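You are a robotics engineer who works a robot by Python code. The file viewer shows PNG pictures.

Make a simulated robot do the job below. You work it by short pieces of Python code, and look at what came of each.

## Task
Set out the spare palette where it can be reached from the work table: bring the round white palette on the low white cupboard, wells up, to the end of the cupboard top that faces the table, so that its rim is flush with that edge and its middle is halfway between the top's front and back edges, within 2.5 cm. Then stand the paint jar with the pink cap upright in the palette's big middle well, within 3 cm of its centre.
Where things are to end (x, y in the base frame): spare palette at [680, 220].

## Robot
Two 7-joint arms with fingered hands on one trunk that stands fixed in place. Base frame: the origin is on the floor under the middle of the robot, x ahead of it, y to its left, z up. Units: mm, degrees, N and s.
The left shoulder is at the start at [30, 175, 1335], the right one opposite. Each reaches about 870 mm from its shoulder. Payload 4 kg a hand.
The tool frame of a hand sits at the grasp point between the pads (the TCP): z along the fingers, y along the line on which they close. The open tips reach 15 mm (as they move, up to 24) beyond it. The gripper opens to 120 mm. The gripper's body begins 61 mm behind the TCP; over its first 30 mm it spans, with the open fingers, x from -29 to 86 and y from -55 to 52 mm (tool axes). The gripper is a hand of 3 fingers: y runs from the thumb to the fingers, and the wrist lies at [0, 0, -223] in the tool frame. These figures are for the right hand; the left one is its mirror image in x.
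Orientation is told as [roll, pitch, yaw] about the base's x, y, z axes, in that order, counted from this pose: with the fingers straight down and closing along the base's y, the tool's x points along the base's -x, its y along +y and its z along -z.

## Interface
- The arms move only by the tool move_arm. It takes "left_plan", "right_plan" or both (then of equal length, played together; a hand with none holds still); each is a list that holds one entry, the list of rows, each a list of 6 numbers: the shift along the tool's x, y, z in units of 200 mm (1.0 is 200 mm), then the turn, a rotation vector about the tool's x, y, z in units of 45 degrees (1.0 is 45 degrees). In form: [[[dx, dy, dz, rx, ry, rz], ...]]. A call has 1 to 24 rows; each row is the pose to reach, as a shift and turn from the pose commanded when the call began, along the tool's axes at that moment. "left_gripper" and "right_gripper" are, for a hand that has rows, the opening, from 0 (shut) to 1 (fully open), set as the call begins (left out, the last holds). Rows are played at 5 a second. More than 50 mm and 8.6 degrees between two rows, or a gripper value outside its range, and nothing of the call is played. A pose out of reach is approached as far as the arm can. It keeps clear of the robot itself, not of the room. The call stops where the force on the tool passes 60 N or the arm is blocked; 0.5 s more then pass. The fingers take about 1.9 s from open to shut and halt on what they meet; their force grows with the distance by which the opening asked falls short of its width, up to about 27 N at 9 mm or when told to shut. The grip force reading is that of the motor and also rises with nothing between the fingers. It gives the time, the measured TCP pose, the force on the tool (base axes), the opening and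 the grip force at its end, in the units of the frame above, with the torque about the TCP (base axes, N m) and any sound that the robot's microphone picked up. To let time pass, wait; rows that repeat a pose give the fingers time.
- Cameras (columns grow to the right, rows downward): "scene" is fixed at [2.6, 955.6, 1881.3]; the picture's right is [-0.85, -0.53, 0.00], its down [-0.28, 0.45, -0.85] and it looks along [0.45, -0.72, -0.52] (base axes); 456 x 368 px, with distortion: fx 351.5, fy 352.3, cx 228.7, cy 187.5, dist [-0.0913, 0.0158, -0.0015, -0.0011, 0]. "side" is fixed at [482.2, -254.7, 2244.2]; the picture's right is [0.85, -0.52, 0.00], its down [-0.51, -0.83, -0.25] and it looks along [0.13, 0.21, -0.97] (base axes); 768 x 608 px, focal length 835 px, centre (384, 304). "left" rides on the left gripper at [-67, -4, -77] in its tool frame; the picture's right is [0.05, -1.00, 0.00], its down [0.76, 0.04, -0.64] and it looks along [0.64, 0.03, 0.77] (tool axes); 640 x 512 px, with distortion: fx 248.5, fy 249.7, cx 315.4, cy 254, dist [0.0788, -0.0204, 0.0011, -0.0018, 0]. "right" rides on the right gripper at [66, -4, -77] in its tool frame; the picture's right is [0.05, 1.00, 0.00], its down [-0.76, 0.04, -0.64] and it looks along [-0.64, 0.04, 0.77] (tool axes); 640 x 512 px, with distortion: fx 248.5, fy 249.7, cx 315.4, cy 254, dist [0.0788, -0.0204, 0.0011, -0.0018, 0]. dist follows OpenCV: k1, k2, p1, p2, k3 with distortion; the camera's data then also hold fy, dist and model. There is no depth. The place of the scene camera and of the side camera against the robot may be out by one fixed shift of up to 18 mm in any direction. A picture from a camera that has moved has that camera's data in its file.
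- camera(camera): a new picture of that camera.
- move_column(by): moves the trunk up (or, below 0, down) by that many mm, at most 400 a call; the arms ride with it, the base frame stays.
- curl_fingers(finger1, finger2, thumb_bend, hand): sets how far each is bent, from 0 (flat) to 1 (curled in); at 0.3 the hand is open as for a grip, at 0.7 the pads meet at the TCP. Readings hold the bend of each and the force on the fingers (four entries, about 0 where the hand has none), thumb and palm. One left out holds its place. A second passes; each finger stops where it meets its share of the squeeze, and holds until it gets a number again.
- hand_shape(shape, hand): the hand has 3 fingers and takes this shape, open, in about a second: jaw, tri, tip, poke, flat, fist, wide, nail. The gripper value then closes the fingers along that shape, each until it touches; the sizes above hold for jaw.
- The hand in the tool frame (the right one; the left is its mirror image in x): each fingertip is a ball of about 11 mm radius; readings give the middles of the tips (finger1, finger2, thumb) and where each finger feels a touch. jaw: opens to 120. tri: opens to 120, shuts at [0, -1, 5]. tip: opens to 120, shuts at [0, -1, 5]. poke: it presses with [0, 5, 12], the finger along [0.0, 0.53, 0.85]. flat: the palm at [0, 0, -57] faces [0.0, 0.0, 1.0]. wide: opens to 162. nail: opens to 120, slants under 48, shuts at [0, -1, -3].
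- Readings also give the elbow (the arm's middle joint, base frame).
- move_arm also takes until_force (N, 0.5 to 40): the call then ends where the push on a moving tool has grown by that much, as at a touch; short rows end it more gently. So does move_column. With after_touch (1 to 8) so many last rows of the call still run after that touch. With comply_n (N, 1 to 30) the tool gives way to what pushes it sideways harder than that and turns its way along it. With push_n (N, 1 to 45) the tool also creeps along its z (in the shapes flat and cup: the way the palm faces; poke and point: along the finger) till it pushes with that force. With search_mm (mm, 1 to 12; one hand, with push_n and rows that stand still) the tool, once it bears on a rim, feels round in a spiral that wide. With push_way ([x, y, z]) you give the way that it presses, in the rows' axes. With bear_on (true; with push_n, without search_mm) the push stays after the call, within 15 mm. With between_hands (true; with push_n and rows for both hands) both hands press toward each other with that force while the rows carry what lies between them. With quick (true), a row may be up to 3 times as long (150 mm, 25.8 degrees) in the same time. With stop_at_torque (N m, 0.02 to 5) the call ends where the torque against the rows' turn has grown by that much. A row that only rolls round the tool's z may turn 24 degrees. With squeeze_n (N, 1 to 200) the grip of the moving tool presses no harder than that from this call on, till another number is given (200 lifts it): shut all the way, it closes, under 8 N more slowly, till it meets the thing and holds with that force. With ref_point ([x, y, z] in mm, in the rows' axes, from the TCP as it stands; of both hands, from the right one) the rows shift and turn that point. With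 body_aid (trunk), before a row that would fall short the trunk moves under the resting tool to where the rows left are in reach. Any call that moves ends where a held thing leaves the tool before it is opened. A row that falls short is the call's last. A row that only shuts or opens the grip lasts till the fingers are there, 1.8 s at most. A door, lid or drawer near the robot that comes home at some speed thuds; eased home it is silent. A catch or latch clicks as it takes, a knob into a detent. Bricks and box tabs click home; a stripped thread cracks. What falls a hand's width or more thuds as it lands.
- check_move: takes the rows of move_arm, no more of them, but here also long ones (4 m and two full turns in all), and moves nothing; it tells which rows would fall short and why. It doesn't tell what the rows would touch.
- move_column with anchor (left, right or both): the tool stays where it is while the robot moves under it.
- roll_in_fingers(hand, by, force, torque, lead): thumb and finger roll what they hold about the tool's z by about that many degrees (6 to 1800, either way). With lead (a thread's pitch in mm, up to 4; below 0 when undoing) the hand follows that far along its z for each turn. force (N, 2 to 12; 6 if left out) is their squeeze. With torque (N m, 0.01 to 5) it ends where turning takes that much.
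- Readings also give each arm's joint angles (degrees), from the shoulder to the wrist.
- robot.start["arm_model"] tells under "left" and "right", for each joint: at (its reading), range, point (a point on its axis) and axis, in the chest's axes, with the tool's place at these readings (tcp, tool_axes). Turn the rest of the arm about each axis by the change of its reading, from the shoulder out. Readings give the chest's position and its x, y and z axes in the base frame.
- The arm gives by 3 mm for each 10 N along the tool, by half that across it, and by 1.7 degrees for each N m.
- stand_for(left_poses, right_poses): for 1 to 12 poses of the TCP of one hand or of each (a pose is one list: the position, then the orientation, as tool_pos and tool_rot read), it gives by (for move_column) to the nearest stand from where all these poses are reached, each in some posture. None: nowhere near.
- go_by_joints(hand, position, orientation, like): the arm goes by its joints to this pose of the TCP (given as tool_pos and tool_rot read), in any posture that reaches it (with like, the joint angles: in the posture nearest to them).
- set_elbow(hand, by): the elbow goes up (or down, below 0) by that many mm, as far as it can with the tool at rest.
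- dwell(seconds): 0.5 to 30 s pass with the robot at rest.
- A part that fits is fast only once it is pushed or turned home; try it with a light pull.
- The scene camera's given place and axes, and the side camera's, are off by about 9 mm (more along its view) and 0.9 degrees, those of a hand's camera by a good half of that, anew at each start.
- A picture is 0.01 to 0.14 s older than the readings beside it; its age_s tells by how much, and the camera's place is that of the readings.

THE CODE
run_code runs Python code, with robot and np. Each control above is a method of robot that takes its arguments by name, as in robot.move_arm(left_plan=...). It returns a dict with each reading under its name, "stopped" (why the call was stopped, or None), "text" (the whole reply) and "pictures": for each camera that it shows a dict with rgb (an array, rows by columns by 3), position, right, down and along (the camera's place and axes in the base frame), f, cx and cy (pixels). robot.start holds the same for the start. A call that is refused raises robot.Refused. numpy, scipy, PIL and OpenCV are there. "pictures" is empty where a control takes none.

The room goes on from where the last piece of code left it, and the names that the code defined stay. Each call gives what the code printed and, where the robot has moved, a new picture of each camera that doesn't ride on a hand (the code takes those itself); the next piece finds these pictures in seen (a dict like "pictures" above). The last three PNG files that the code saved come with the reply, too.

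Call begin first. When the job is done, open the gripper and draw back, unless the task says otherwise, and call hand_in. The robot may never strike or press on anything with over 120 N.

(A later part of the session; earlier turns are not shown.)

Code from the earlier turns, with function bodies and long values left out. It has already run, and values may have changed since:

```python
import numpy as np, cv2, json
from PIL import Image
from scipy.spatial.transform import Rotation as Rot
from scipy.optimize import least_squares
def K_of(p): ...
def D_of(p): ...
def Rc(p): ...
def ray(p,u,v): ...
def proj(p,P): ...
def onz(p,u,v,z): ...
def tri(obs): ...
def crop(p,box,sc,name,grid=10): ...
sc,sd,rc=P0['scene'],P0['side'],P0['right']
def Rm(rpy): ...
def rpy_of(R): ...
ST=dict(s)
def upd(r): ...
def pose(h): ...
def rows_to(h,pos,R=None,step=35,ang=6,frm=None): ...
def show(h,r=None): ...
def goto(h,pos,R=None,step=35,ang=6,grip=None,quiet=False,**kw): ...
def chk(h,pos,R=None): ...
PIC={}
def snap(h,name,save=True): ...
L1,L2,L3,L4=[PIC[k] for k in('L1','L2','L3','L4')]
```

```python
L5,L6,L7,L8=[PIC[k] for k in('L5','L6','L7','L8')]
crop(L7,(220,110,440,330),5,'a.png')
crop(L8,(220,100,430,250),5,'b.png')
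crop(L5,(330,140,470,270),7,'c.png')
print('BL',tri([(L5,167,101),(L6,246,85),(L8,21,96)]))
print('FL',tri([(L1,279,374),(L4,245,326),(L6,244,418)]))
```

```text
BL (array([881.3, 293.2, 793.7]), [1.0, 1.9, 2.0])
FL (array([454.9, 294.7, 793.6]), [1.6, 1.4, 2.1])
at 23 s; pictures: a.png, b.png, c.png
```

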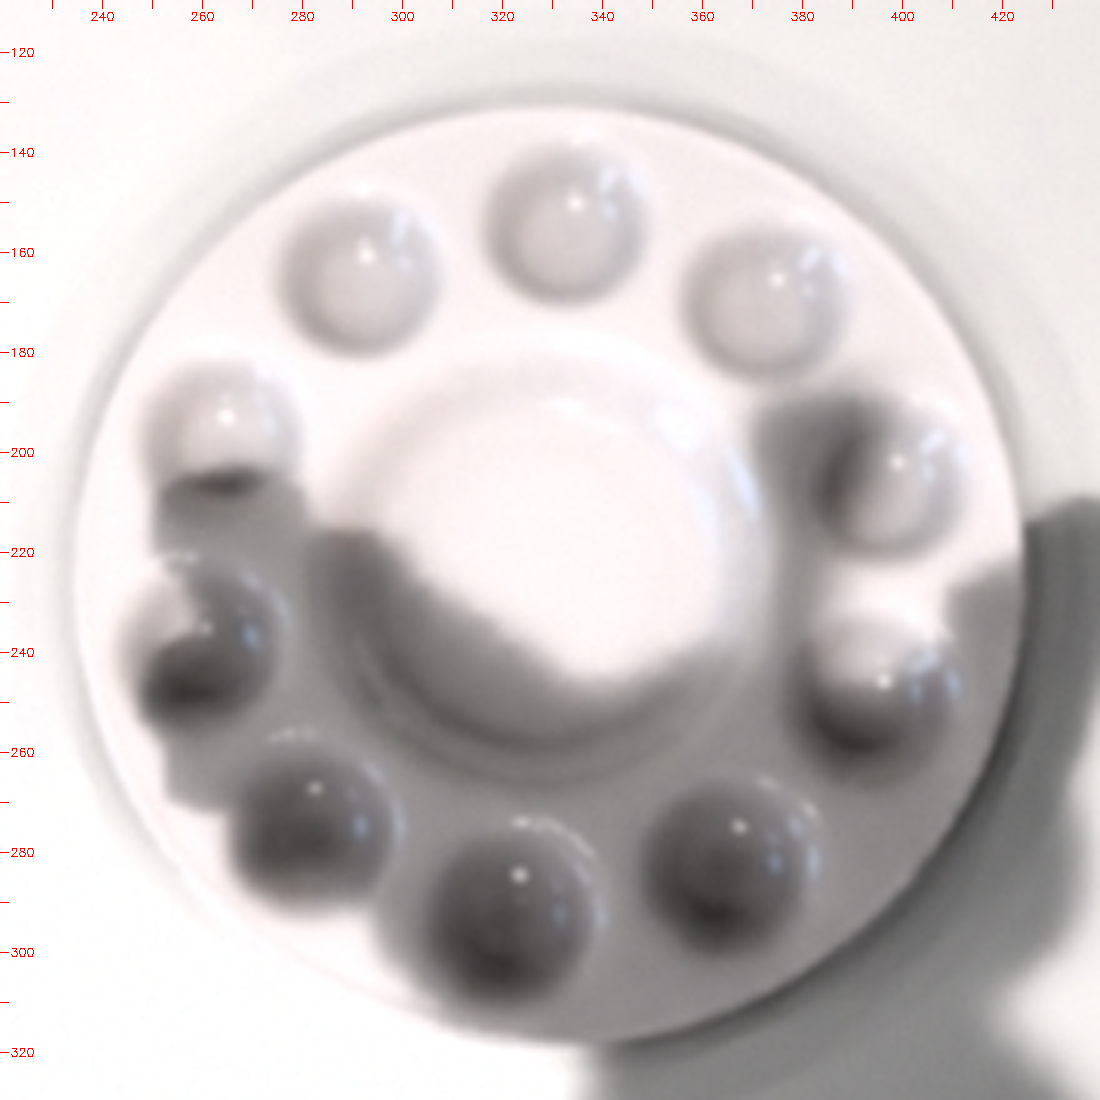

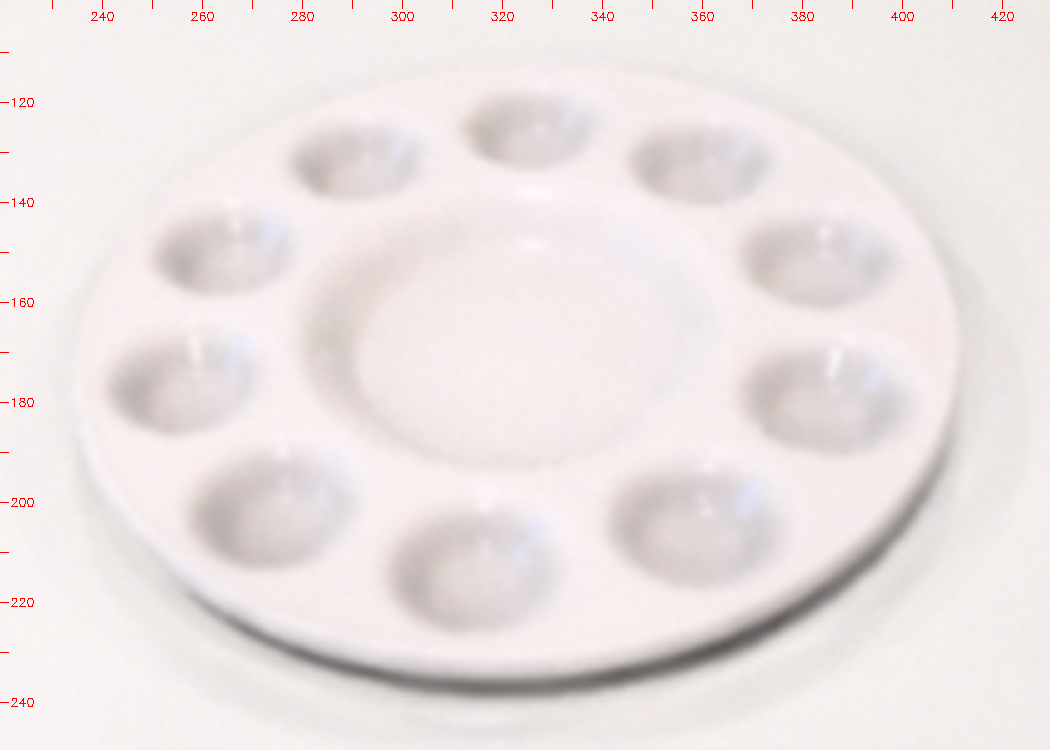

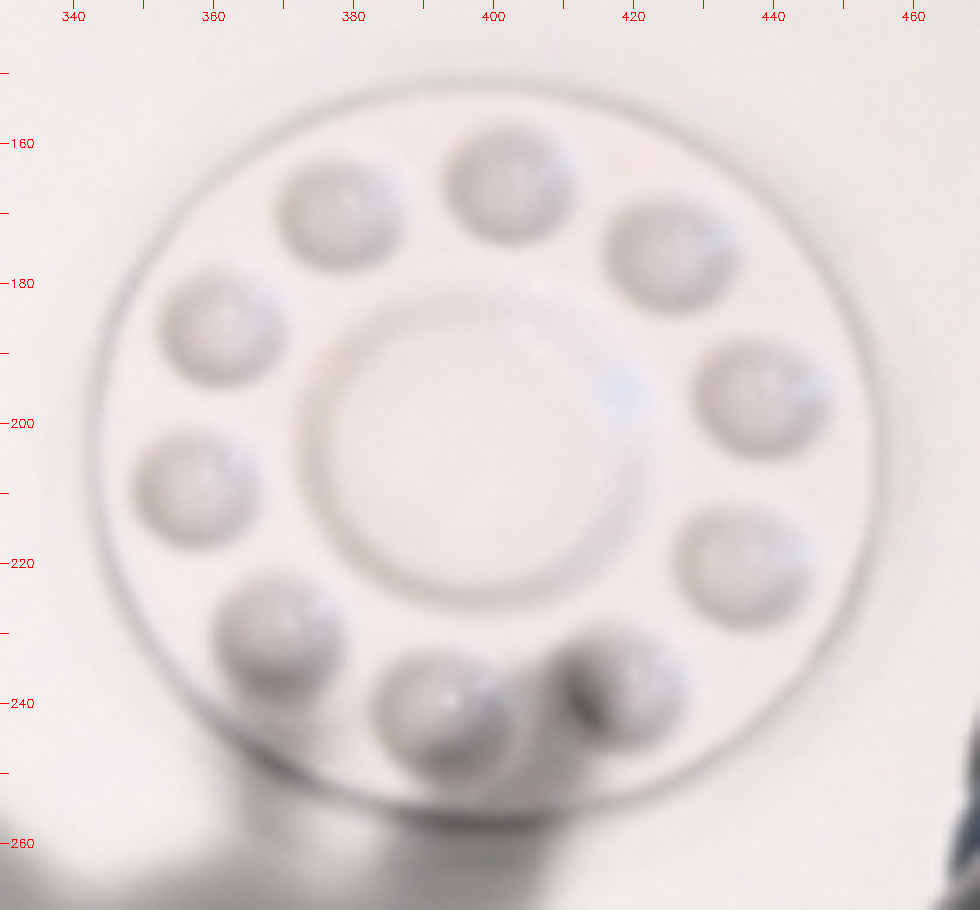

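```python
def cv(box,sc,pts): return [(box[0]+x/sc-.5,box[1]+y/sc-.5) for x,y in pts]
w7=cv((220,110),5,[(567,225),(765,303),(885,480),(872,700),(730,868),(513,918),(313,828),(198,650),(222,440),(360,275)])
w8=cv((220,100),5,[(531,130),(701,164),(820,261),(826,398),(698,526),(475,568),(273,508),(184,383),(225,252),(357,160)])
w5=cv((330,140),7,[(512,184),(672,255),(762,399),(743,566),(620,688),(444,716),(280,638),(197,488),(223,327),(342,214)])
OBS={}
for i in range(10): OBS['w%d'%i]=[('L7',*w7[i]),('L8',*w8[i]),('L5',*w5[i])]
OBS['w0']+=[('L6',609,210)];OBS['w9']+=[('L6',574,194)];OBS['w8']+=[('L6',537,196)]
OBS['pink']=[('L1',557,125),('L2',422,156),('L3',347,175)]
OBS['purple']=[('L1',490,117),('L2',359,157),('L3',265,180)]
OBS['shelfc']=[('L1',222,222),('L4',66,172)]
OBS['BL']=[('L5',167,101),('L6',246,85),('L8',21,96)]
OBS['FL']=[('L1',279,374),('L4',245,326),('L6',244,418)]
def corr(p,x):
    q=dict(p); R=p['R']; q['position']=p['position']+R@x[:3]
    dR=R@Rot.from_rotvec(x[3:6],degrees=True).as_matrix()@R.T
    for k in('right','down','along'): q[k]=dR@p[k]
    return q
def BA(OBS):
    names=list(OBS); X0=np.array([tri([(PIC[n],u,v) for n,u,v in OBS[k]])[0] for k in names])
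    def res(x):
        out=[x[:3]/3.5,x[3:6]/.4]; C={}
        for j,k in enumerate(names):
            for n,u,v in OBS[k]:
                if n not in C: C[n]=corr(PIC[n],x)
                out.append((proj(C[n],x[6+3*j:9+3*j])[0]-[u,v])/1.0)
        return np.concatenate(out)
    r=least_squares(res,np.r_[np.zeros(6),X0.ravel()],loss='soft_l1')
    print('mount',r.x[:6].round(2),'rms',np.sqrt(np.mean(r.fun[6:]**2)),'rms0',np.sqrt(np.mean(res(np.r_[np.zeros(6),X0.ravel()])[6:]**2)))
    return r.x[:6],{k:r.x[6+3*j:9+3*j] for j,k in enumerate(names)}
MX,PT=BA(OBS)
for k in PT: print(k,PT[k].round(1))
W=np.array([PT['w%d'%i] for i in range(10)]);c=W.mean(0);print(c,np.linalg.norm(W-c,axis=1).round(1))
q=corr(L7,MX)
rim=np.array([onz(q,u,v,c[2]) for u,v in cv((220,110),5,[(560,105),(1025,570),(560,1042),(75,580),(880,235),(900,890),(215,235)])]);print(np.linalg.norm(rim-c,axis=1))
rim=np.array([onz(q,u,v,c[2]) for u,v in cv((220,110),5,[(550,345),(775,560),(550,785),(325,560)])]);print(np.linalg.norm(rim-c,axis=1))
```

```text
mount [-0.34 -1.8   7.75  0.26 -0.86  0.55] rms 4.405595600924436 rms0 4.635675254292912
w0 [686.9 -90.5 839.2]
w1 [ 679.9 -124.5  812.2]
w2 [ 644.7 -137.6  810.9]
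w3 [ 608.2 -126.1  810.7]
w4 [585.6 -96.  809.3]
w5 [585.2 -57.6 810. ]
w6 [607.9 -26.2 809.5]
w7 [643.1 -13.5 810.8]
w8 [676.6 -26.7 817.3]
w9 [697.7 -56.5 820.6]
pink [ 751.6 -158.3 1341.4]
purple [ 778.   -85.4 1341.8]
shelfc [ 673.5  297.1 1281.9]
BL [888.4 285.1 800.9]
FL [474.7 291.9 804.6]
[641.56063055 -75.51845309 815.04219889] [53.5 62.3 62.3 60.8 59.9 59.3 59.9 62.2 60.1 59.5]
[82.82640173 80.97117757 78.59700678 80.70743737 82.31560835 79.63974413
 83.28755961]
[40.1470695  40.0278508  36.30320826 37.36654648]
at 23 s; pictures: none, as the robot has not moved
```

```python
for i in range(10): OBS['w%d'%i]=[('L7',*w7[i]),('L8',*w8[i]),('L5',*w5[i])]
OBS['w1']+=[('L6',609,210)];OBS['w0']+=[('L6',574,194)];OBS['w9']+=[('L6',537,196)];OBS['w2']+=[('L6',628,242)];OBS['w3']+=[('L6',625,276)]
MX,PT=BA(OBS)
for k in PT: print(k,PT[k].round(1))
W=np.array([PT['w%d'%i] for i in range(10)]);c=W.mean(0);print(c,np.linalg.norm(W-c,axis=1).round(1))
q=corr(L7,MX)
rim=np.array([onz(q,u,v,c[2]) for u,v in cv((220,110),5,[(560,105),(1025,570),(560,1042),(75,580),(880,235),(900,890),(215,235)])]);print(np.linalg.norm(rim-c,axis=1))
rim=np.array([onz(q,u,v,c[2]) for u,v in cv((220,110),5,[(550,345),(775,560),(550,785),(325,560)])]);print(np.linalg.norm(rim-c,axis=1))
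for sh in ['tip','tri','poke','jaw']:
    r=upd(robot.hand_shape(shape=sh,hand='right')); print(sh,r['right_fingertips'],r['right_grip_width'])
```

```text
mount [-0.58 -2.17  0.44 -0.18 -0.34  0.19] rms 0.43545409402707597 rms0 0.7161494931699849
w0 [698.2 -92.4 810. ]
w1 [ 676.2 -124.2  810.1]
w2 [ 640.  -137.7  809.1]
w3 [ 602.6 -126.1  809.7]
w4 [578.8 -95.4 809.4]
w5 [578.  -56.4 810.2]
w6 [600.8 -24.5 809.3]
w7 [636.7 -11.  809.9]
w8 [673.6 -22.6 810.1]
w9 [697.8 -53.6 809.9]
pink [ 742.6 -153.8 1344.4]
purple [ 768.5  -81.5 1344.1]
shelfc [ 660.4  295.1 1289.2]
BL [882.  291.8 798.2]
FL [460.1 294.2 798.3]
[638.26793913 -74.39481734 809.74777391] [62.6 62.6 63.3 62.8 63.  62.9 62.4 63.4 62.7 63.1]
[85.10325072 85.35394101 83.83526693 84.19969807 85.42016197 84.82059298
 85.77982582]
[40.67649479 42.37785685 39.36106776 38.64744599]
tip [[14.6, 69.3, 5.1], [-14.7, 69.7, 5.5], [0.1, -72.2, 2.5]] 120.1
tri [[14.6, 69.3, 5.1], [-14.7, 69.7, 5.5], [0.1, -72.2, 2.5]] 120.1
poke [[15.3, 26.0, -16.3], [-14.9, 25.5, -17.0], [-0.5, 0.7, 1.2]] 0.0
jaw [[15.2, 67.2, 6.2], [-15.3, 67.7, 6.3], [-0.3, -67.6, 5.3]] 119.2
at 27 s; pictures: scene, side
```

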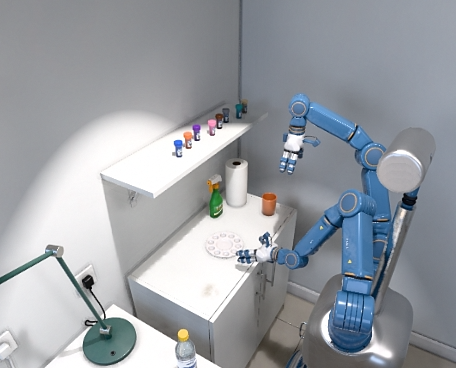

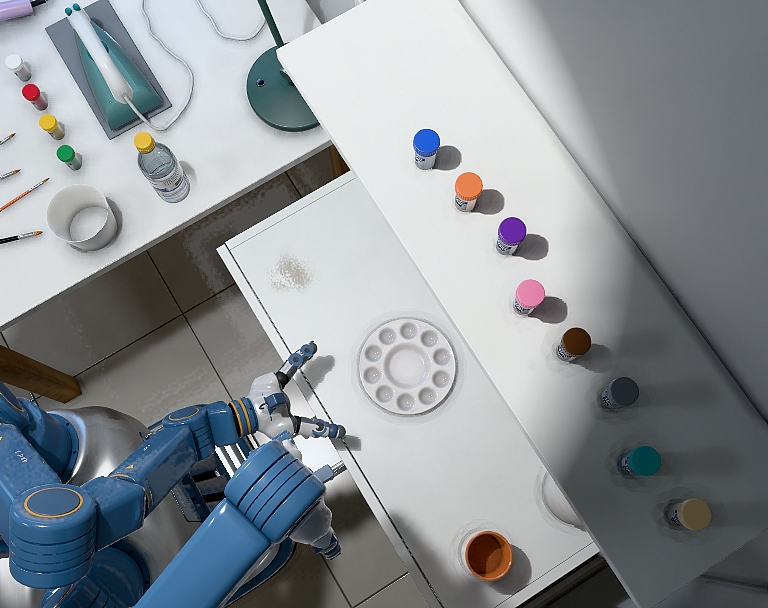

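```python
goto('left',[560,-60,940],[0,-45,-5])
goto('left',[630,-80,900],[0,-15,0],grip=0.03)
r=upd(robot.dwell(seconds=1)); print(r['left_fingertips'],r['left_finger forces'])
p0,Ra=pose('left')
rows=rows_to('left',[646,-81,826],[0,-15,0],60)
for t in np.linspace(0.2,1,5):
    P=np.array([646,-81,826])*(1-t)+t*np.array([688,203,826]); rows.append(rows_to('left',P,[0,-15,0],1000,90)[-1])
print(robot.check_move(left_plan=[rows])['text'])
snap('left','L9')
```

```text
left pos [560.5, -60.5, 938.6] rot [0.2, -45.4, -4.8] F [-0.1, 0.7, 0.1] w 119.9 gf 0.0 elb [149.8, 1.7, 1264.5] J [109.4, -52.2, 127.3, 105.9, 8.2, 5.8, 111.6] chest [0.6, -0.3, 1003.8] stopped None
left pos [629.0, -81.0, 901.0] rot [-0.3, -15.0, -0.3] F [-0.4, 0.1, 0.4] w 79.5 gf 0.1 elb [266.5, -25.7, 1126.9] J [129.7, -80.2, 107.8, 50.7, 49.9, 69.2, 94.6] chest [1.0, 0.9, 1004.5] stopped None
[[-15.7, 34.5, 5.6], [14.7, 34.6, 5.2], [0.0, -35.4, 3.1]] [0.0, 0.1, 0.0, 0.0, 0.0, 0.0]
left hand would fall short: row 1, 2, 3, 4, 5, 6, 7 (row 1: joint 1, 2 at its end (1 is at the shoulder); short by 20.0 mm and 0.0 degrees; another posture of the arm reaches the last pose; with body_aid the robot looks for a place from which the rows are in reach)
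left fingertips at the last pose, as now bent (base frame): [[705.0, 235.0, 825.0], [676.0, 235.0, 817.0], [691.0, 171.0, 822.0]]
at 32 s; pictures: scene, side, L9.png
```

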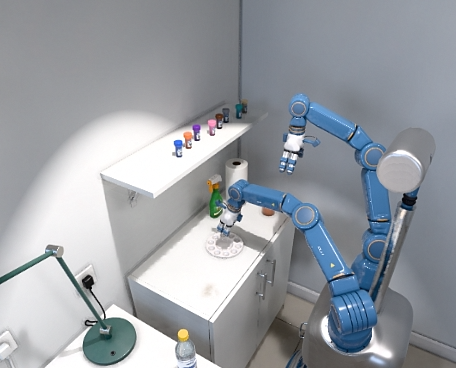

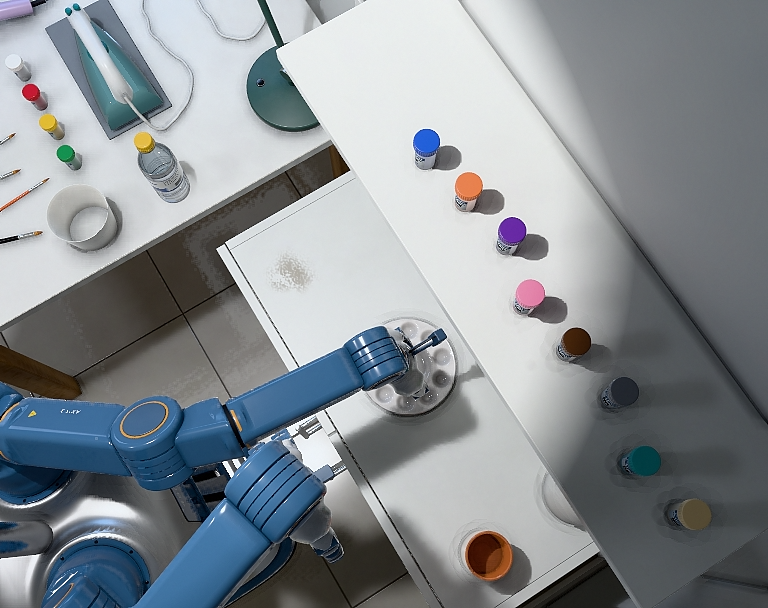

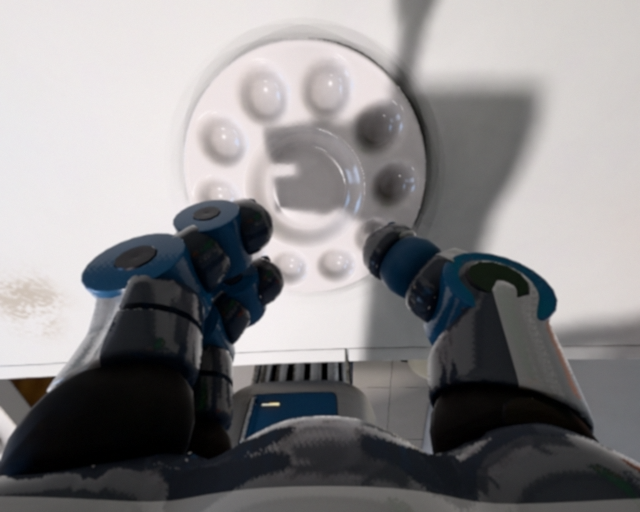

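```python
print(ST['left_grip_width'])
goto('left',[540,20,1000],[0,-20,0],grip=0.03)
goto('left',[440,190,1090],[0,-20,0],grip=0.03)
print(ST['left_fingertips'])
try:
    r=upd(robot.go_by_joints(hand='left',position=[450,190,1090],orientation=[0,-20,0],like=[-15,20,0,85,-15,65,100])); print(r['text'])
except robot.Refused as e: print('refused',e)
```

```text
45.7
left pos [541.1, 18.3, 1001.1] rot [-0.2, -19.8, -0.1] F [0.2, 0.1, 0.2] w 3.4 gf 0.1 elb [159.6, -20.4, 1241.7] J [109.4, -60.9, 97.8, 89.2, 45.7, 59.7, 76.4] chest [1.1, 0.8, 1004.5] stopped None
left pos [439.2, 192.2, 1088.9] rot [-0.1, -20.4, -0.2] F [-0.2, 0.0, 0.3] w 3.4 gf 0.1 elb [78.7, 59.3, 1315.0] J [94.8, -42.6, 71.6, 106.1, 32.8, 62.8, 58.8] chest [-0.4, -0.0, 1005.0] stopped None
[[-15.0, 12.3, 4.5], [14.5, 12.1, 5.2], [-0.1, -13.7, 3.1]]
time: 40.1
left_tool_pos: [449.7, 189.6, 1090.6]
left_tool_rot: [-0.3, -20.0, 0.0]
left_wrist_force: [0.0, -0.2, 0.8]
left_wrist_torque: [-0.01, 0.0, 0.01]
left_grip_width: 3.4
left_finger_force: 0.0
left_shape: jaw
left_bend: [0.73, 0.73, 0.69]
left_finger forces: [0.0, 0.0, 0.0, 0.1, 0.1, 0.1]
left_fingertips: [[-15.0, 12.3, 4.5], [14.5, 12.1, 5.2], [-0.1, -13.7, 3.1]]
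left_joint angles: [-17.0, 2.2, -3.0, 103.5, -26.4, 60.9, 110.6]
left_elbow: [76.1, 277.4, 1320.1]
right_tool_pos: [402.1, -195.8, 1239.5]
right_tool_rot: [0.1, 0.0, 0.0]
right_wrist_force: [-0.8, -0.4, 0.2]
right_wrist_torque: [0.02, -0.01, -0.01]
right_grip_width: 119.7
right_finger_force: 0.2
right_shape: jaw
right_bend: [0.29, 0.3, 0.27]
right_finger forces: [0.0, 0.0, 0.0, 0.1, 0.0, 0.0]
right_fingertips: [[14.6, 71.5, 5.0], [-15.7, 70.2, 5.4], [0.5, -71.2, 3.1]]
right_joint angles: [-11.5, 13.7, 12.4, 60.0, -23.2, 113.2, -74.2]
right_elbow: [137.9, -253.7, 1310.2]
trunk travel left (down, up): [-66.0, 474.0]
chest position: [1.0, 0.0, 1005.1]
chest axes: [[1.0, 0.0001, -0.0002], [-0.0001, 1.0, 0.0001], [0.0002, -0.0001, 1.0]]
at 40 s; pictures: scene, side
```

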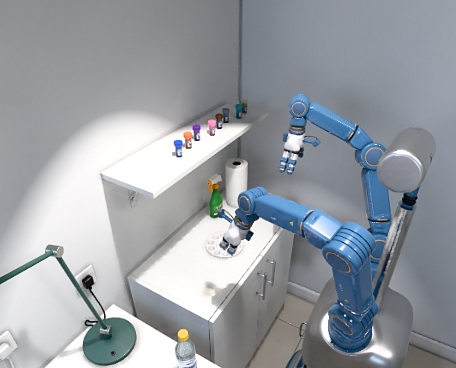

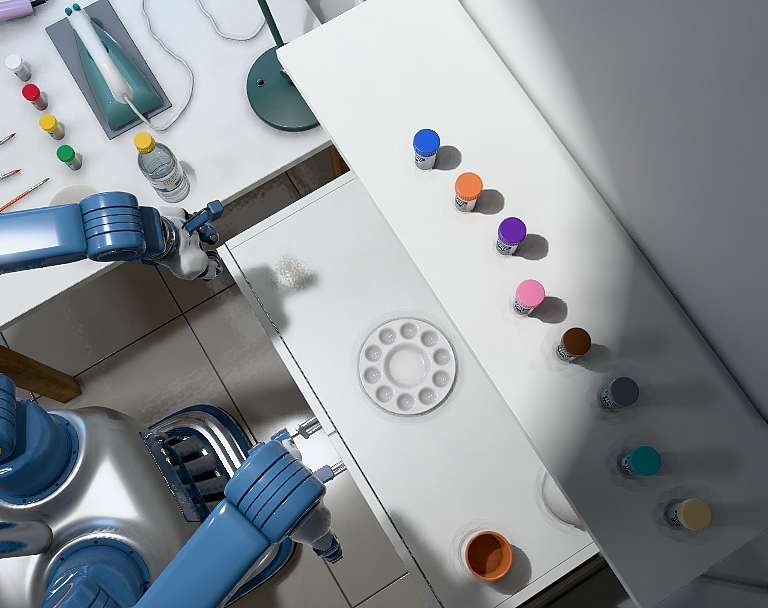

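```python
def chkpath(h,wps,step=60):
    rows=[];pp,Rp=pose(h)
    for P,R in wps:
        P=np.array(P,float);R=Rm(R);n=max(1,int(np.ceil(np.linalg.norm(P-pp)/step)))
        rv=Rot.from_matrix(Rp.T@R).as_rotvec()
        for i in range(1,n+1):
            rows.append(rows_to(h,pp+(P-pp)*i/n,Rp@Rot.from_rotvec(rv*i/n).as_matrix(),1e5,1e5)[-1])
        pp,Rp=P,R
    print(len(rows),robot.check_move(**{h+'_plan':[rows]})['text'])
for pit in(-15,-20,-25):
    chkpath('left',[([646,-81,900],[0,pit,0]),([646,-81,820],[0,pit,0]),([688,205,820],[0,pit,0])])
```

```text
14 every row is in reach
left fingertips at the last pose, as now bent (base frame): [[704.0, 219.0, 819.0], [675.0, 219.0, 811.0], [689.0, 193.0, 817.0]]
14 every row is in reach
left fingertips at the last pose, as now bent (base frame): [[704.0, 219.0, 820.0], [676.0, 219.0, 810.0], [689.0, 193.0, 817.0]]
14 every row is in reach
left fingertips at the last pose, as now bent (base frame): [[704.0, 219.0, 821.0], [677.0, 219.0, 809.0], [690.0, 193.0, 817.0]]
at 40 s; pictures: scene, side
```

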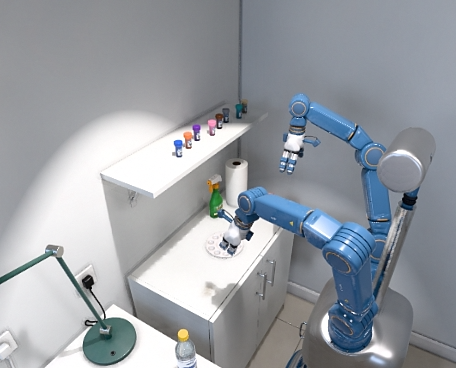

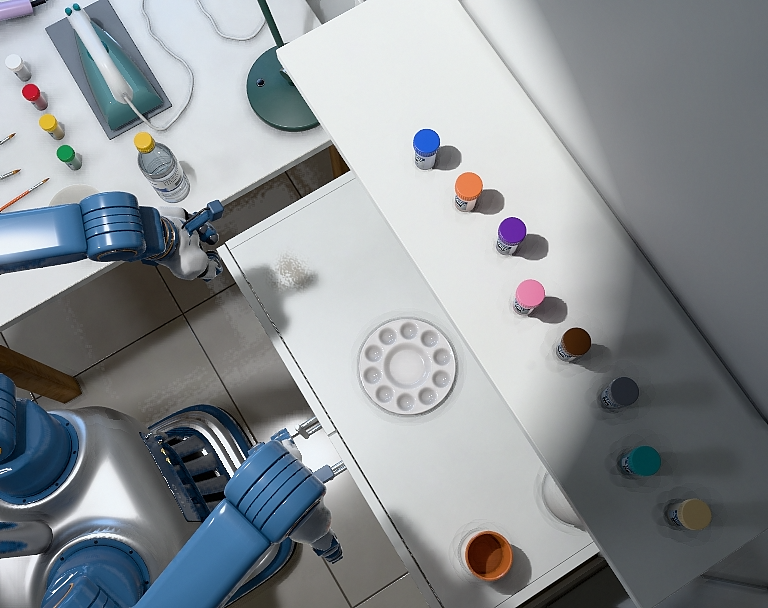

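```python
goto('left',[580,60,950],[0,-15,0])
goto('left',[648,-82,860],[0,-15,0])
p=snap('left','L10')
def overlay(p,pts,name,sc=2):
    im=cv2.resize(p['rgb'],None,fx=sc,fy=sc,interpolation=cv2.INTER_CUBIC)
    for u,v in proj(p,pts): cv2.circle(im,(int((u+.5)*sc),int((v+.5)*sc)),2,(255,0,0),-1)
    Image.fromarray(im).save(name)
def circ(c,r,n=36): 
    a=np.linspace(0,2*np.pi,n,endpoint=False); return np.array(c)+r*np.c_[np.cos(a),np.sin(a),0*a]
overlay(corr(p,MX),np.vstack([circ(c,85),circ(c,40),W,[c]]),'L10.png')
```

```text
left pos [580.7, 61.0, 949.3] rot [0.4, -14.9, -0.1] F [0.0, 0.2, -0.6] w 3.4 gf 0.1 elb [257.6, 182.9, 1253.0] J [-20.0, 38.9, -2.6, 81.8, -27.8, 53.9, 121.0] chest [0.9, 0.3, 1005.2] stopped None
left pos [645.8, -82.6, 859.8] rot [0.1, -15.2, 0.0] F [0.2, -0.6, -0.5] w 3.4 gf 0.1 elb [324.3, 66.7, 1125.5] J [-26.4, 70.6, -2.5, 44.7, -25.3, 61.5, 124.6] chest [1.1, 0.1, 1005.2] stopped None
at 44 s; pictures: scene, side, L10.png
```

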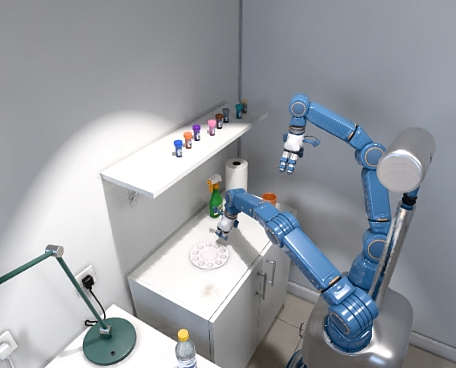

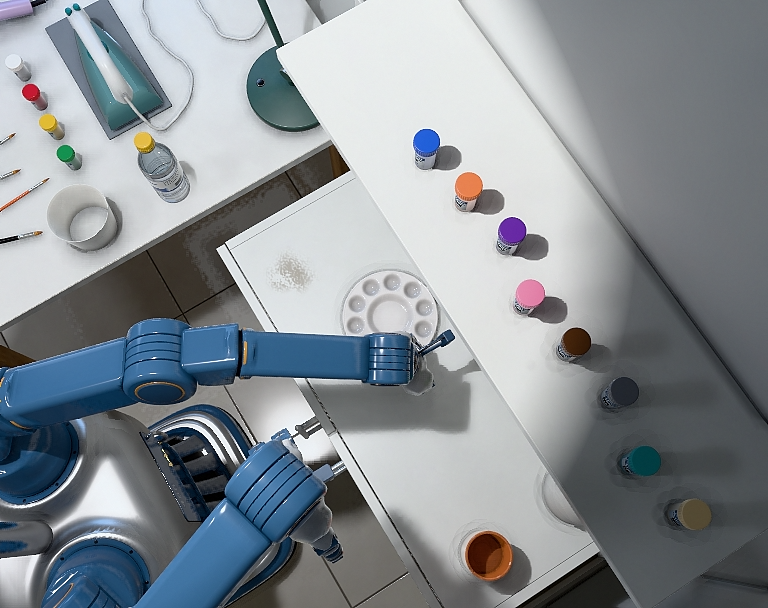

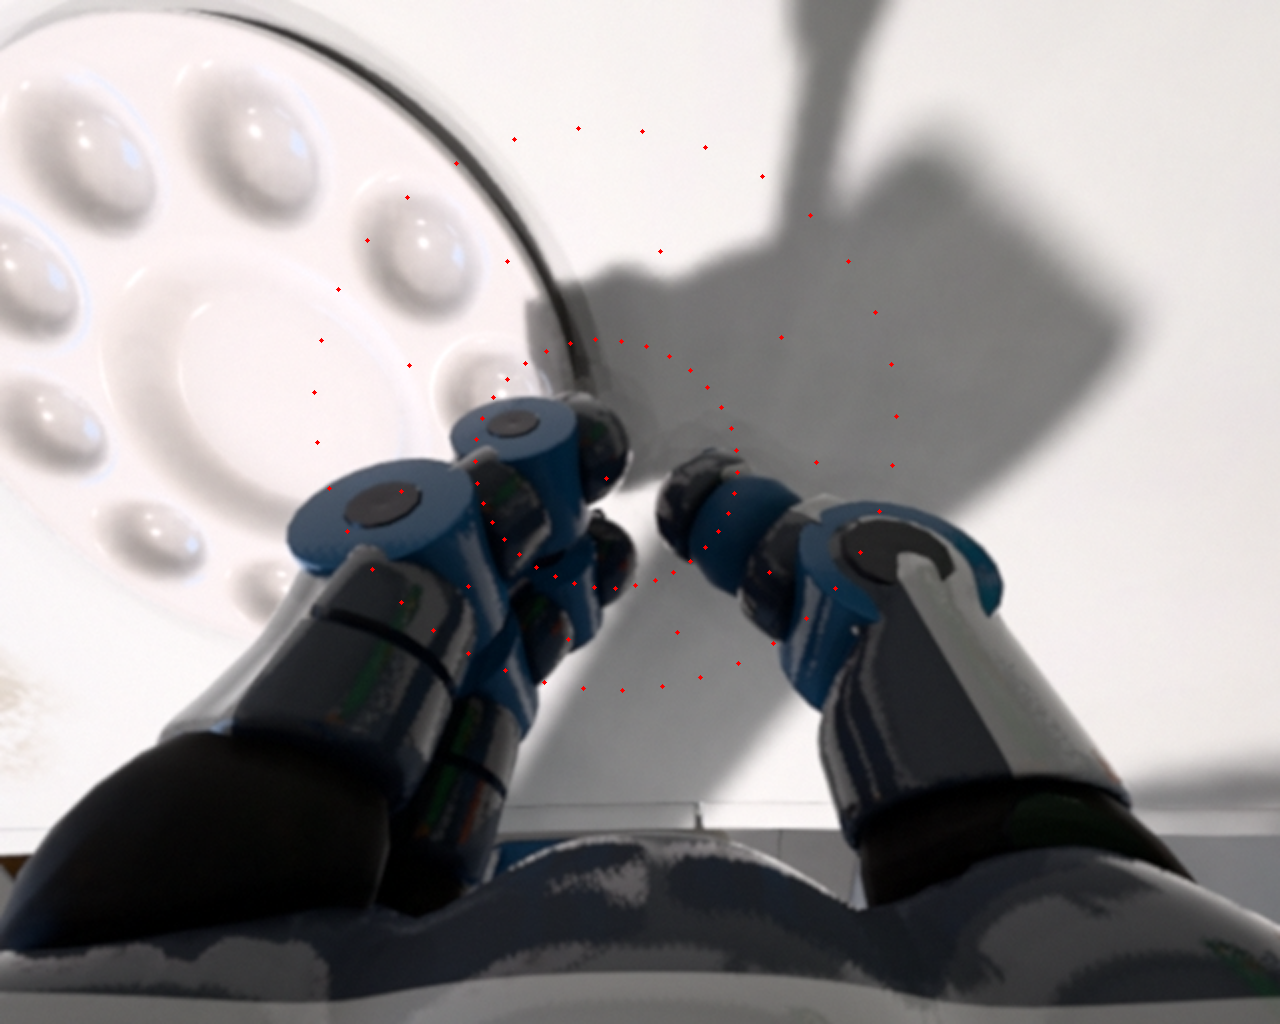

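```python
print(ST['text'])
print(onz(sd,407,366,810),onz(sd,390.5,317,810))
goto('left',[635,-60,920],[0,-25,0])
pa=snap('left','L11')
r=upd(robot.dwell(seconds=3)); print([l for l in r['text'].split('\n') if 'sound' in l.lower()])
pb=snap('left','L12')
print(np.abs(pa['rgb'].astype(int)-pb['rgb']).mean())
```

```text
time: 43.7
left_tool_pos: [645.8, -82.6, 859.8]
left_tool_rot: [0.1, -15.2, 0.0]
left_wrist_force: [0.2, -0.6, -0.5]
left_wrist_torque: [-0.03, 0.02, 0.03]
left_grip_width: 3.4
left_finger_force: 0.1
left_shape: jaw
left_bend: [0.73, 0.73, 0.69]
left_finger forces: [0.1, 0.1, 0.0, 0.0, 0.0, 0.0]
left_fingertips: [[-15.0, 12.3, 4.5], [14.5, 12.1, 5.2], [-0.1, -13.7, 3.1]]
left_joint angles: [-26.4, 70.6, -2.5, 44.7, -25.3, 61.5, 124.6]
left_elbow: [324.3, 66.7, 1125.5]
right_tool_pos: [401.9, -195.6, 1238.5]
right_tool_rot: [0.1, 0.0, 0.0]
right_wrist_force: [-0.7, 0.8, -0.1]
right_wrist_torque: [0.02, -0.04, -0.02]
right_grip_width: 119.6
right_finger_force: 0.1
right_shape: jaw
right_bend: [0.29, 0.3, 0.27]
right_finger forces: [0.1, 0.0, 0.0, 0.0, 0.0, 0.0]
right_fingertips: [[14.6, 71.5, 5.0], [-15.7, 70.2, 5.4], [0.5, -71.2, 3.1]]
right_joint angles: [-11.5, 13.7, 12.4, 60.1, -23.2, 113.2, -74.2]
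right_elbow: [140.9, -250.8, 1312.4]
left joints allow a turn about the tool's z of: [310.0, -50.0]
trunk travel left (down, up): [-66.0, 474.0]
chest position: [1.1, 0.1, 1005.2]
chest axes: [[1.0, 0.0, -0.0003], [0.0, 1.0, 0.0], [0.0003, 0.0, 1.0]]
[648.39022389 -60.28361691 810.        ] [669.87660977  29.25884206 810.        ]
left pos [636.8, -60.3, 919.3] rot [-0.3, -24.7, 0.0] F [0.6, 0.8, -0.9] w 3.4 gf 0.0 elb [288.4, 96.0, 1206.5] J [-29.7, 55.5, -5.4, 66.2, -32.1, 48.3, 132.3] chest [0.3, -0.5, 1005.0] stopped None
[]
5.367597452799479
at 48 s; pictures: scene, side, L11.png, L12.png
```

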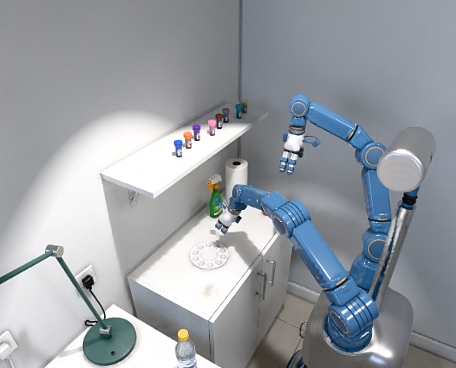

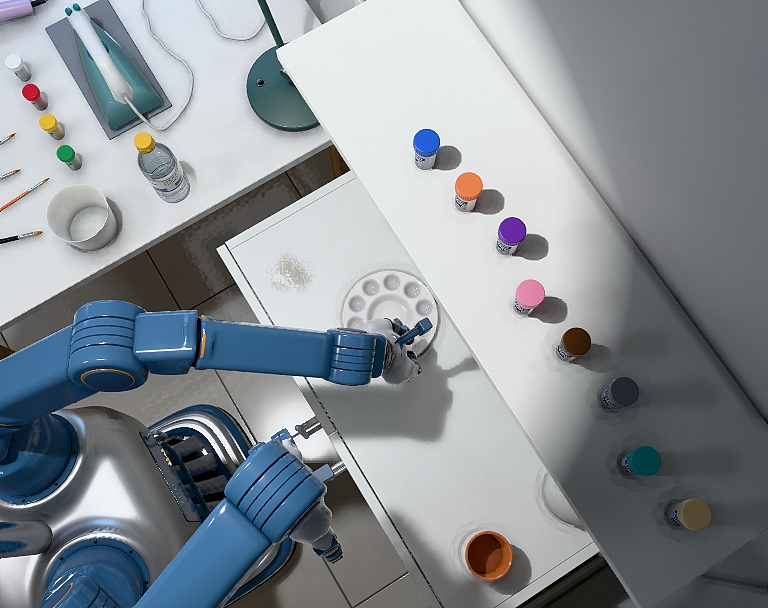

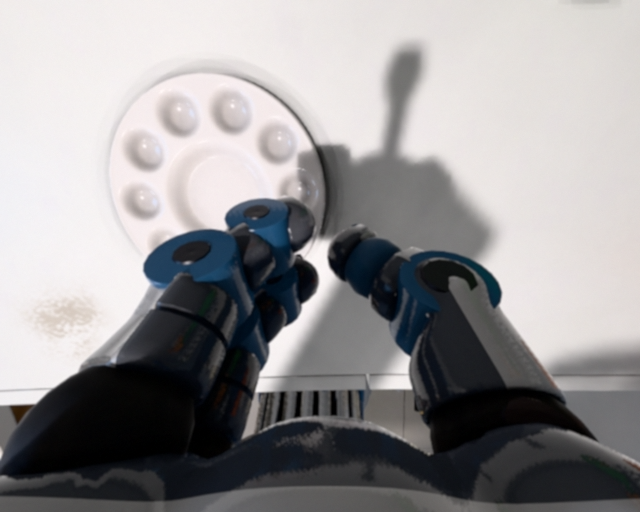

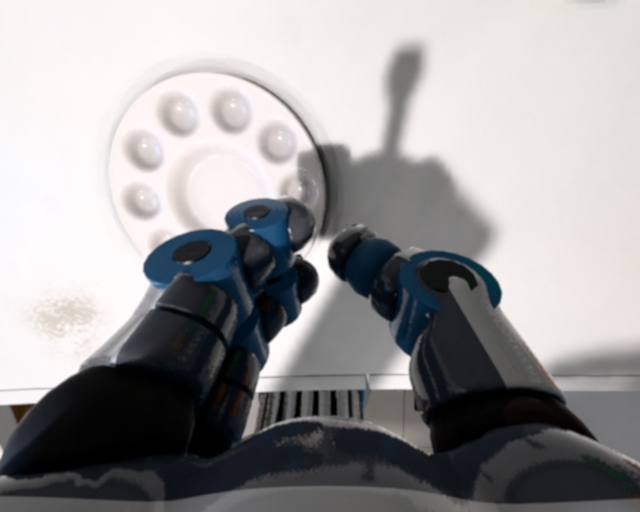

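```python
def fitc(p,uv,r,z=810):
    P=np.array([onz(corr(p,MX),u,v,z) for u,v in uv])[:,:2]
    f=least_squares(lambda x:np.linalg.norm(P-x,axis=1)-r,P.mean(0)-[10,0]); return f.x.round(1),f.fun.round(1)
print(fitc(pb,[(141,200),(143,150),(177,114),(230,111),(276,143),(298,186)],62.9))
print(fitc(PIC['L10'],[(42,75),(126,71),(208,124),(76,269),(25,212)],62.9))
c2=np.r_[fitc(pb,[(141,200),(143,150),(177,114),(230,111),(276,143),(298,186)],62.9)[0],810]
goto('left',[c2[0]+10,c2[1]-8,860],[0,-15,0])
p=snap('left','L13')
overlay(corr(p,MX),np.vstack([circ(c2,85),circ(c2,40),[c2]]),'L13.png')
```

```text
(array([660. ,  16.5]), array([-0.2,  0.5,  0.3, -0.2, -0.9,  1. ]))
(array([662.8,  18.2]), array([ 0.4,  0.1,  0. ,  0.9, -0.8]))
left pos [669.6, 7.5, 861.8] rot [-0.2, -15.3, 0.1] F [-0.4, -1.0, -0.3] w 3.4 gf 0.1 elb [330.4, 124.5, 1145.3] J [-17.8, 64.3, -1.3, 51.6, -26.2, 57.3, 117.7] chest [-0.2, -0.5, 1005.1] stopped None
at 49 s; pictures: scene, side, L13.png
```

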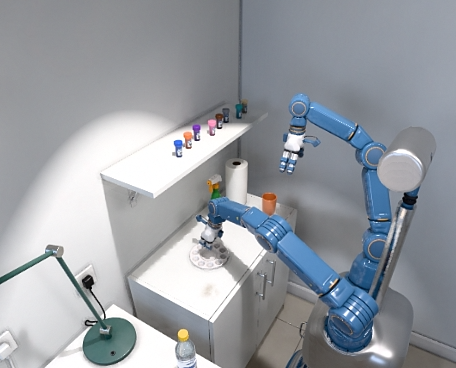

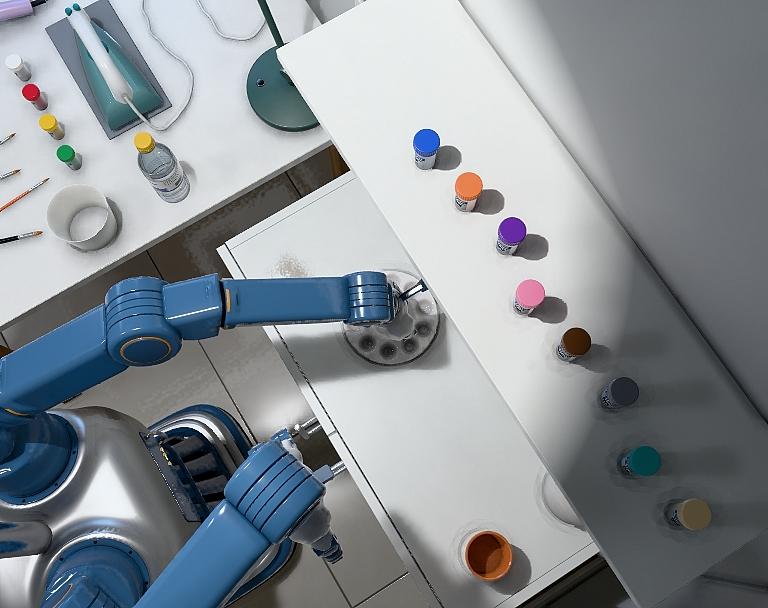

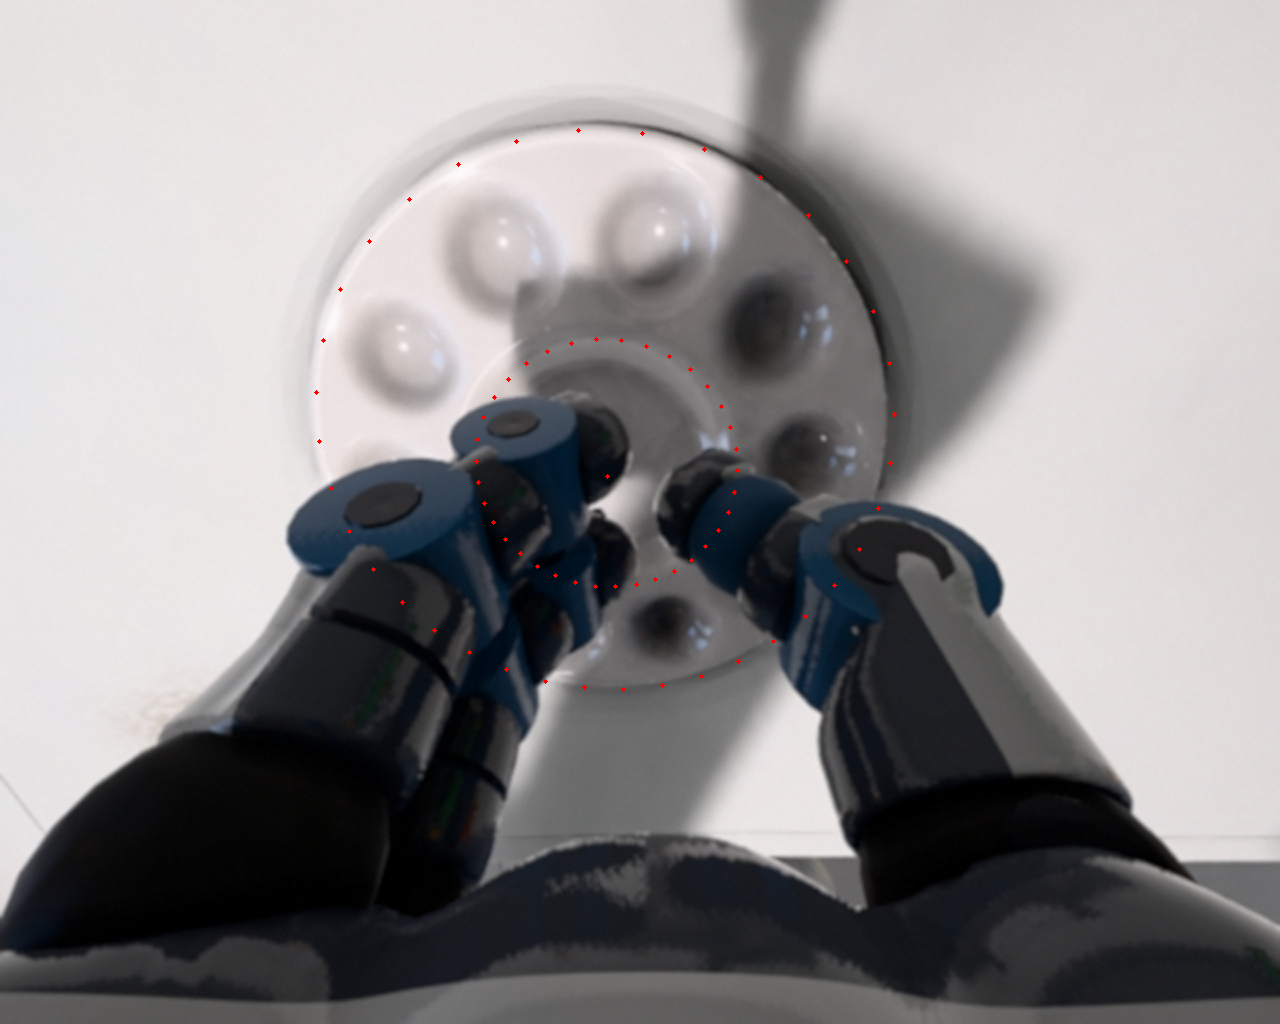

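```python
goto('left',[671,10,838],[0,-15,0])
r=goto('left',[671,10,814],[0,-15,0],step=2,until_force=2.5)
print(r['left_finger forces'],r['left_fingertips'],r['left_wrist_torque'])
print([l for l in r['text'].split('\n') if 'touch' in l.lower() or 'sound' in l.lower()])
p=snap('left','L14')
overlay(corr(p,MX),np.vstack([circ(c2,85),circ(c2,40),[c2]]),'L14.png')
```

```text
left pos [671.8, 12.1, 838.4] rot [0.3, -15.0, 0.0] F [0.1, 0.5, -0.5] w 3.4 gf 0.0 elb [336.5, 121.3, 1127.7] J [-17.1, 66.6, -1.9, 51.2, -26.4, 55.6, 117.6] chest [0.1, -0.3, 1005.0] stopped None
left pos [671.6, 10.3, 822.9] rot [0.3, -15.0, 0.0] F [-1.0, 0.4, 2.5] w 3.4 gf 0.1 elb [335.8, 121.1, 1125.6] J [-16.8, 67.8, -2.3, 51.4, -26.4, 54.1, 117.9] chest [0.1, -0.3, 1005.0] stopped stopped in row 10 (left hand): the force on the tool changed by as much as was asked; the commanded pose now lies on the row's line, as far along as the tool got
[0.0, 1.5, 0.1, 0.0, 0.0, 0.0] [[-15.0, 12.3, 4.5], [14.5, 12.1, 5.2], [-0.1, -13.7, 3.1]] [0.01, 0.03, 0.03]
['left_touch: [-, [20.5, 9.4, 17.7], -]']
at 52 s; pictures: scene, side, L14.png
```

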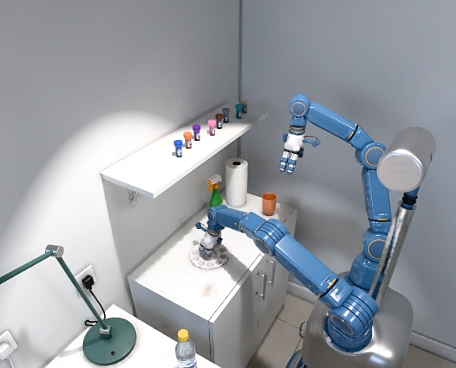

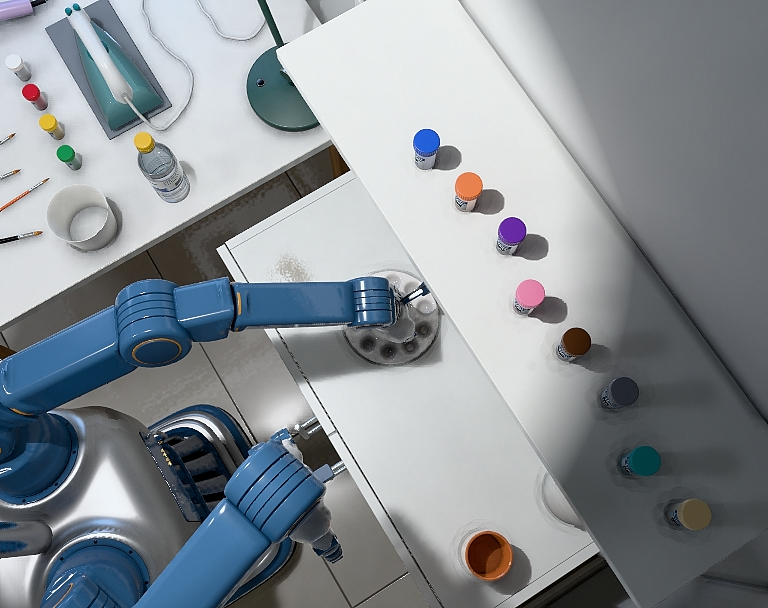

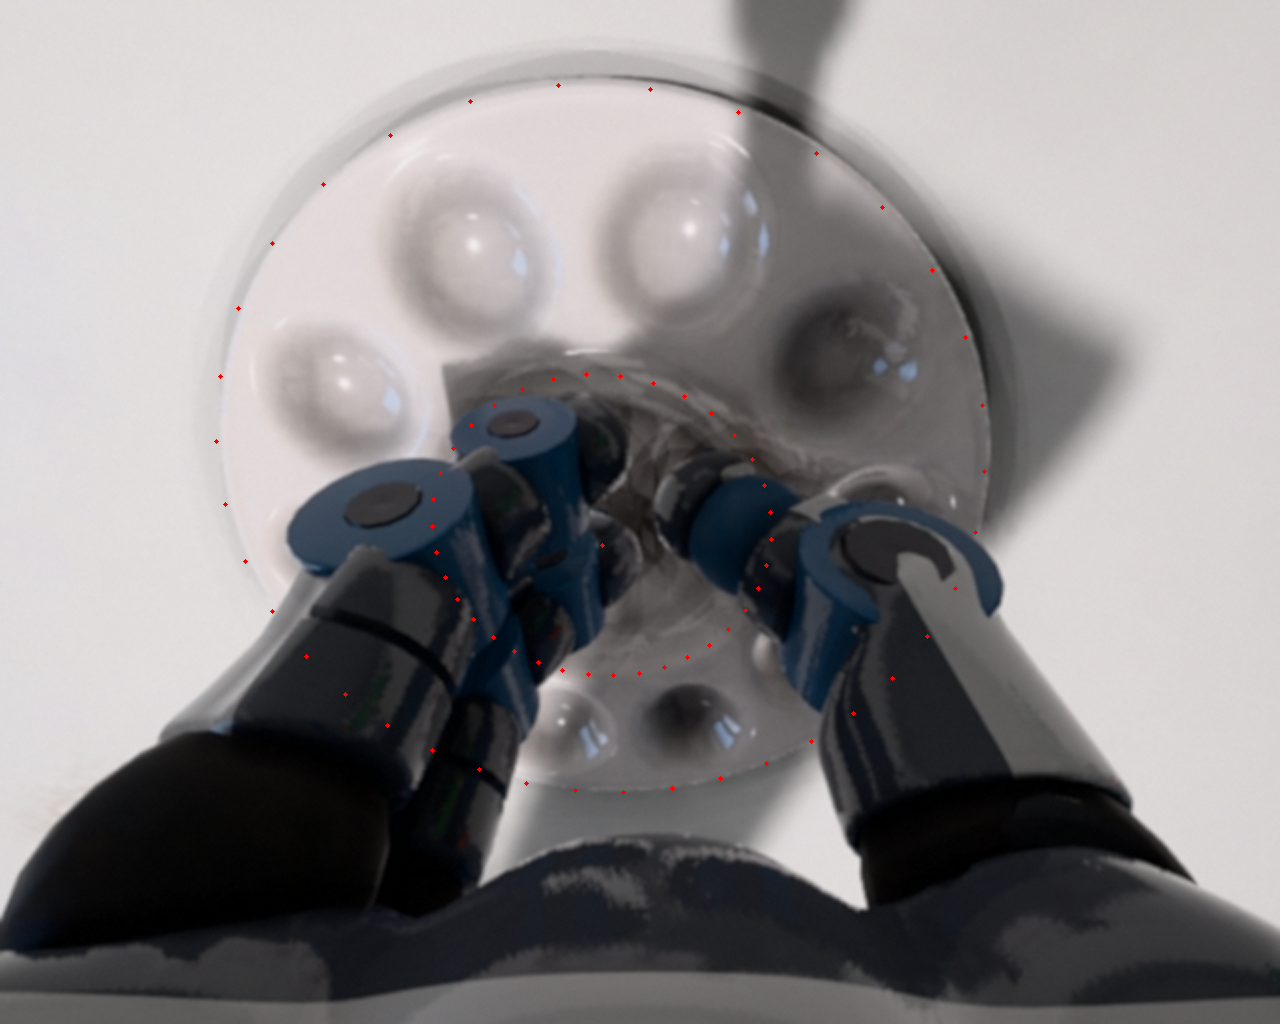

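```python
def drag(dx,dy,step=6,n=4):
    p0,Ra=pose('left')
    rows=rows_to('left',p0+[dx,dy,0],Ra,step); rows=[[0.]*6]*2+rows
    assert len(rows)<=24
    r=upd(robot.move_arm(left_plan=[rows],push_n=n,push_way=list(map(float,Ra.T@[0,0,-1.]))))
    show('left'); print(r['left_finger forces'],r['left_fingertips']); return r
off=np.array([661.5,16.5])-pose('left')[0][:2]
drag(8,80)
p=snap('left','L15')
c3=np.r_[pose('left')[0][:2]+off,810]; print(c3)
overlay(corr(p,MX),np.vstack([circ(c3,85),circ(c3,40),[c3]]),'L15.png')
```

```text
left pos [680.2, 89.4, 824.7] rot [0.3, -14.9, 0.0] F [-0.6, -0.1, 3.2] w 3.4 gf 0.1 elb [336.0, 166.1, 1138.5] J [-9.8, 63.0, -2.4, 55.9, -25.5, 51.5, 110.7] chest [-0.1, -0.4, 1005.0] stopped None
[0.1, 3.9, 0.0, 0.0, 0.1, 0.1] [[-15.0, 12.3, 4.5], [15.7, 12.9, 5.8], [-0.1, -13.7, 3.1]]
[670.1  95.6 810. ]
at 56 s; pictures: scene, side, L15.png
```

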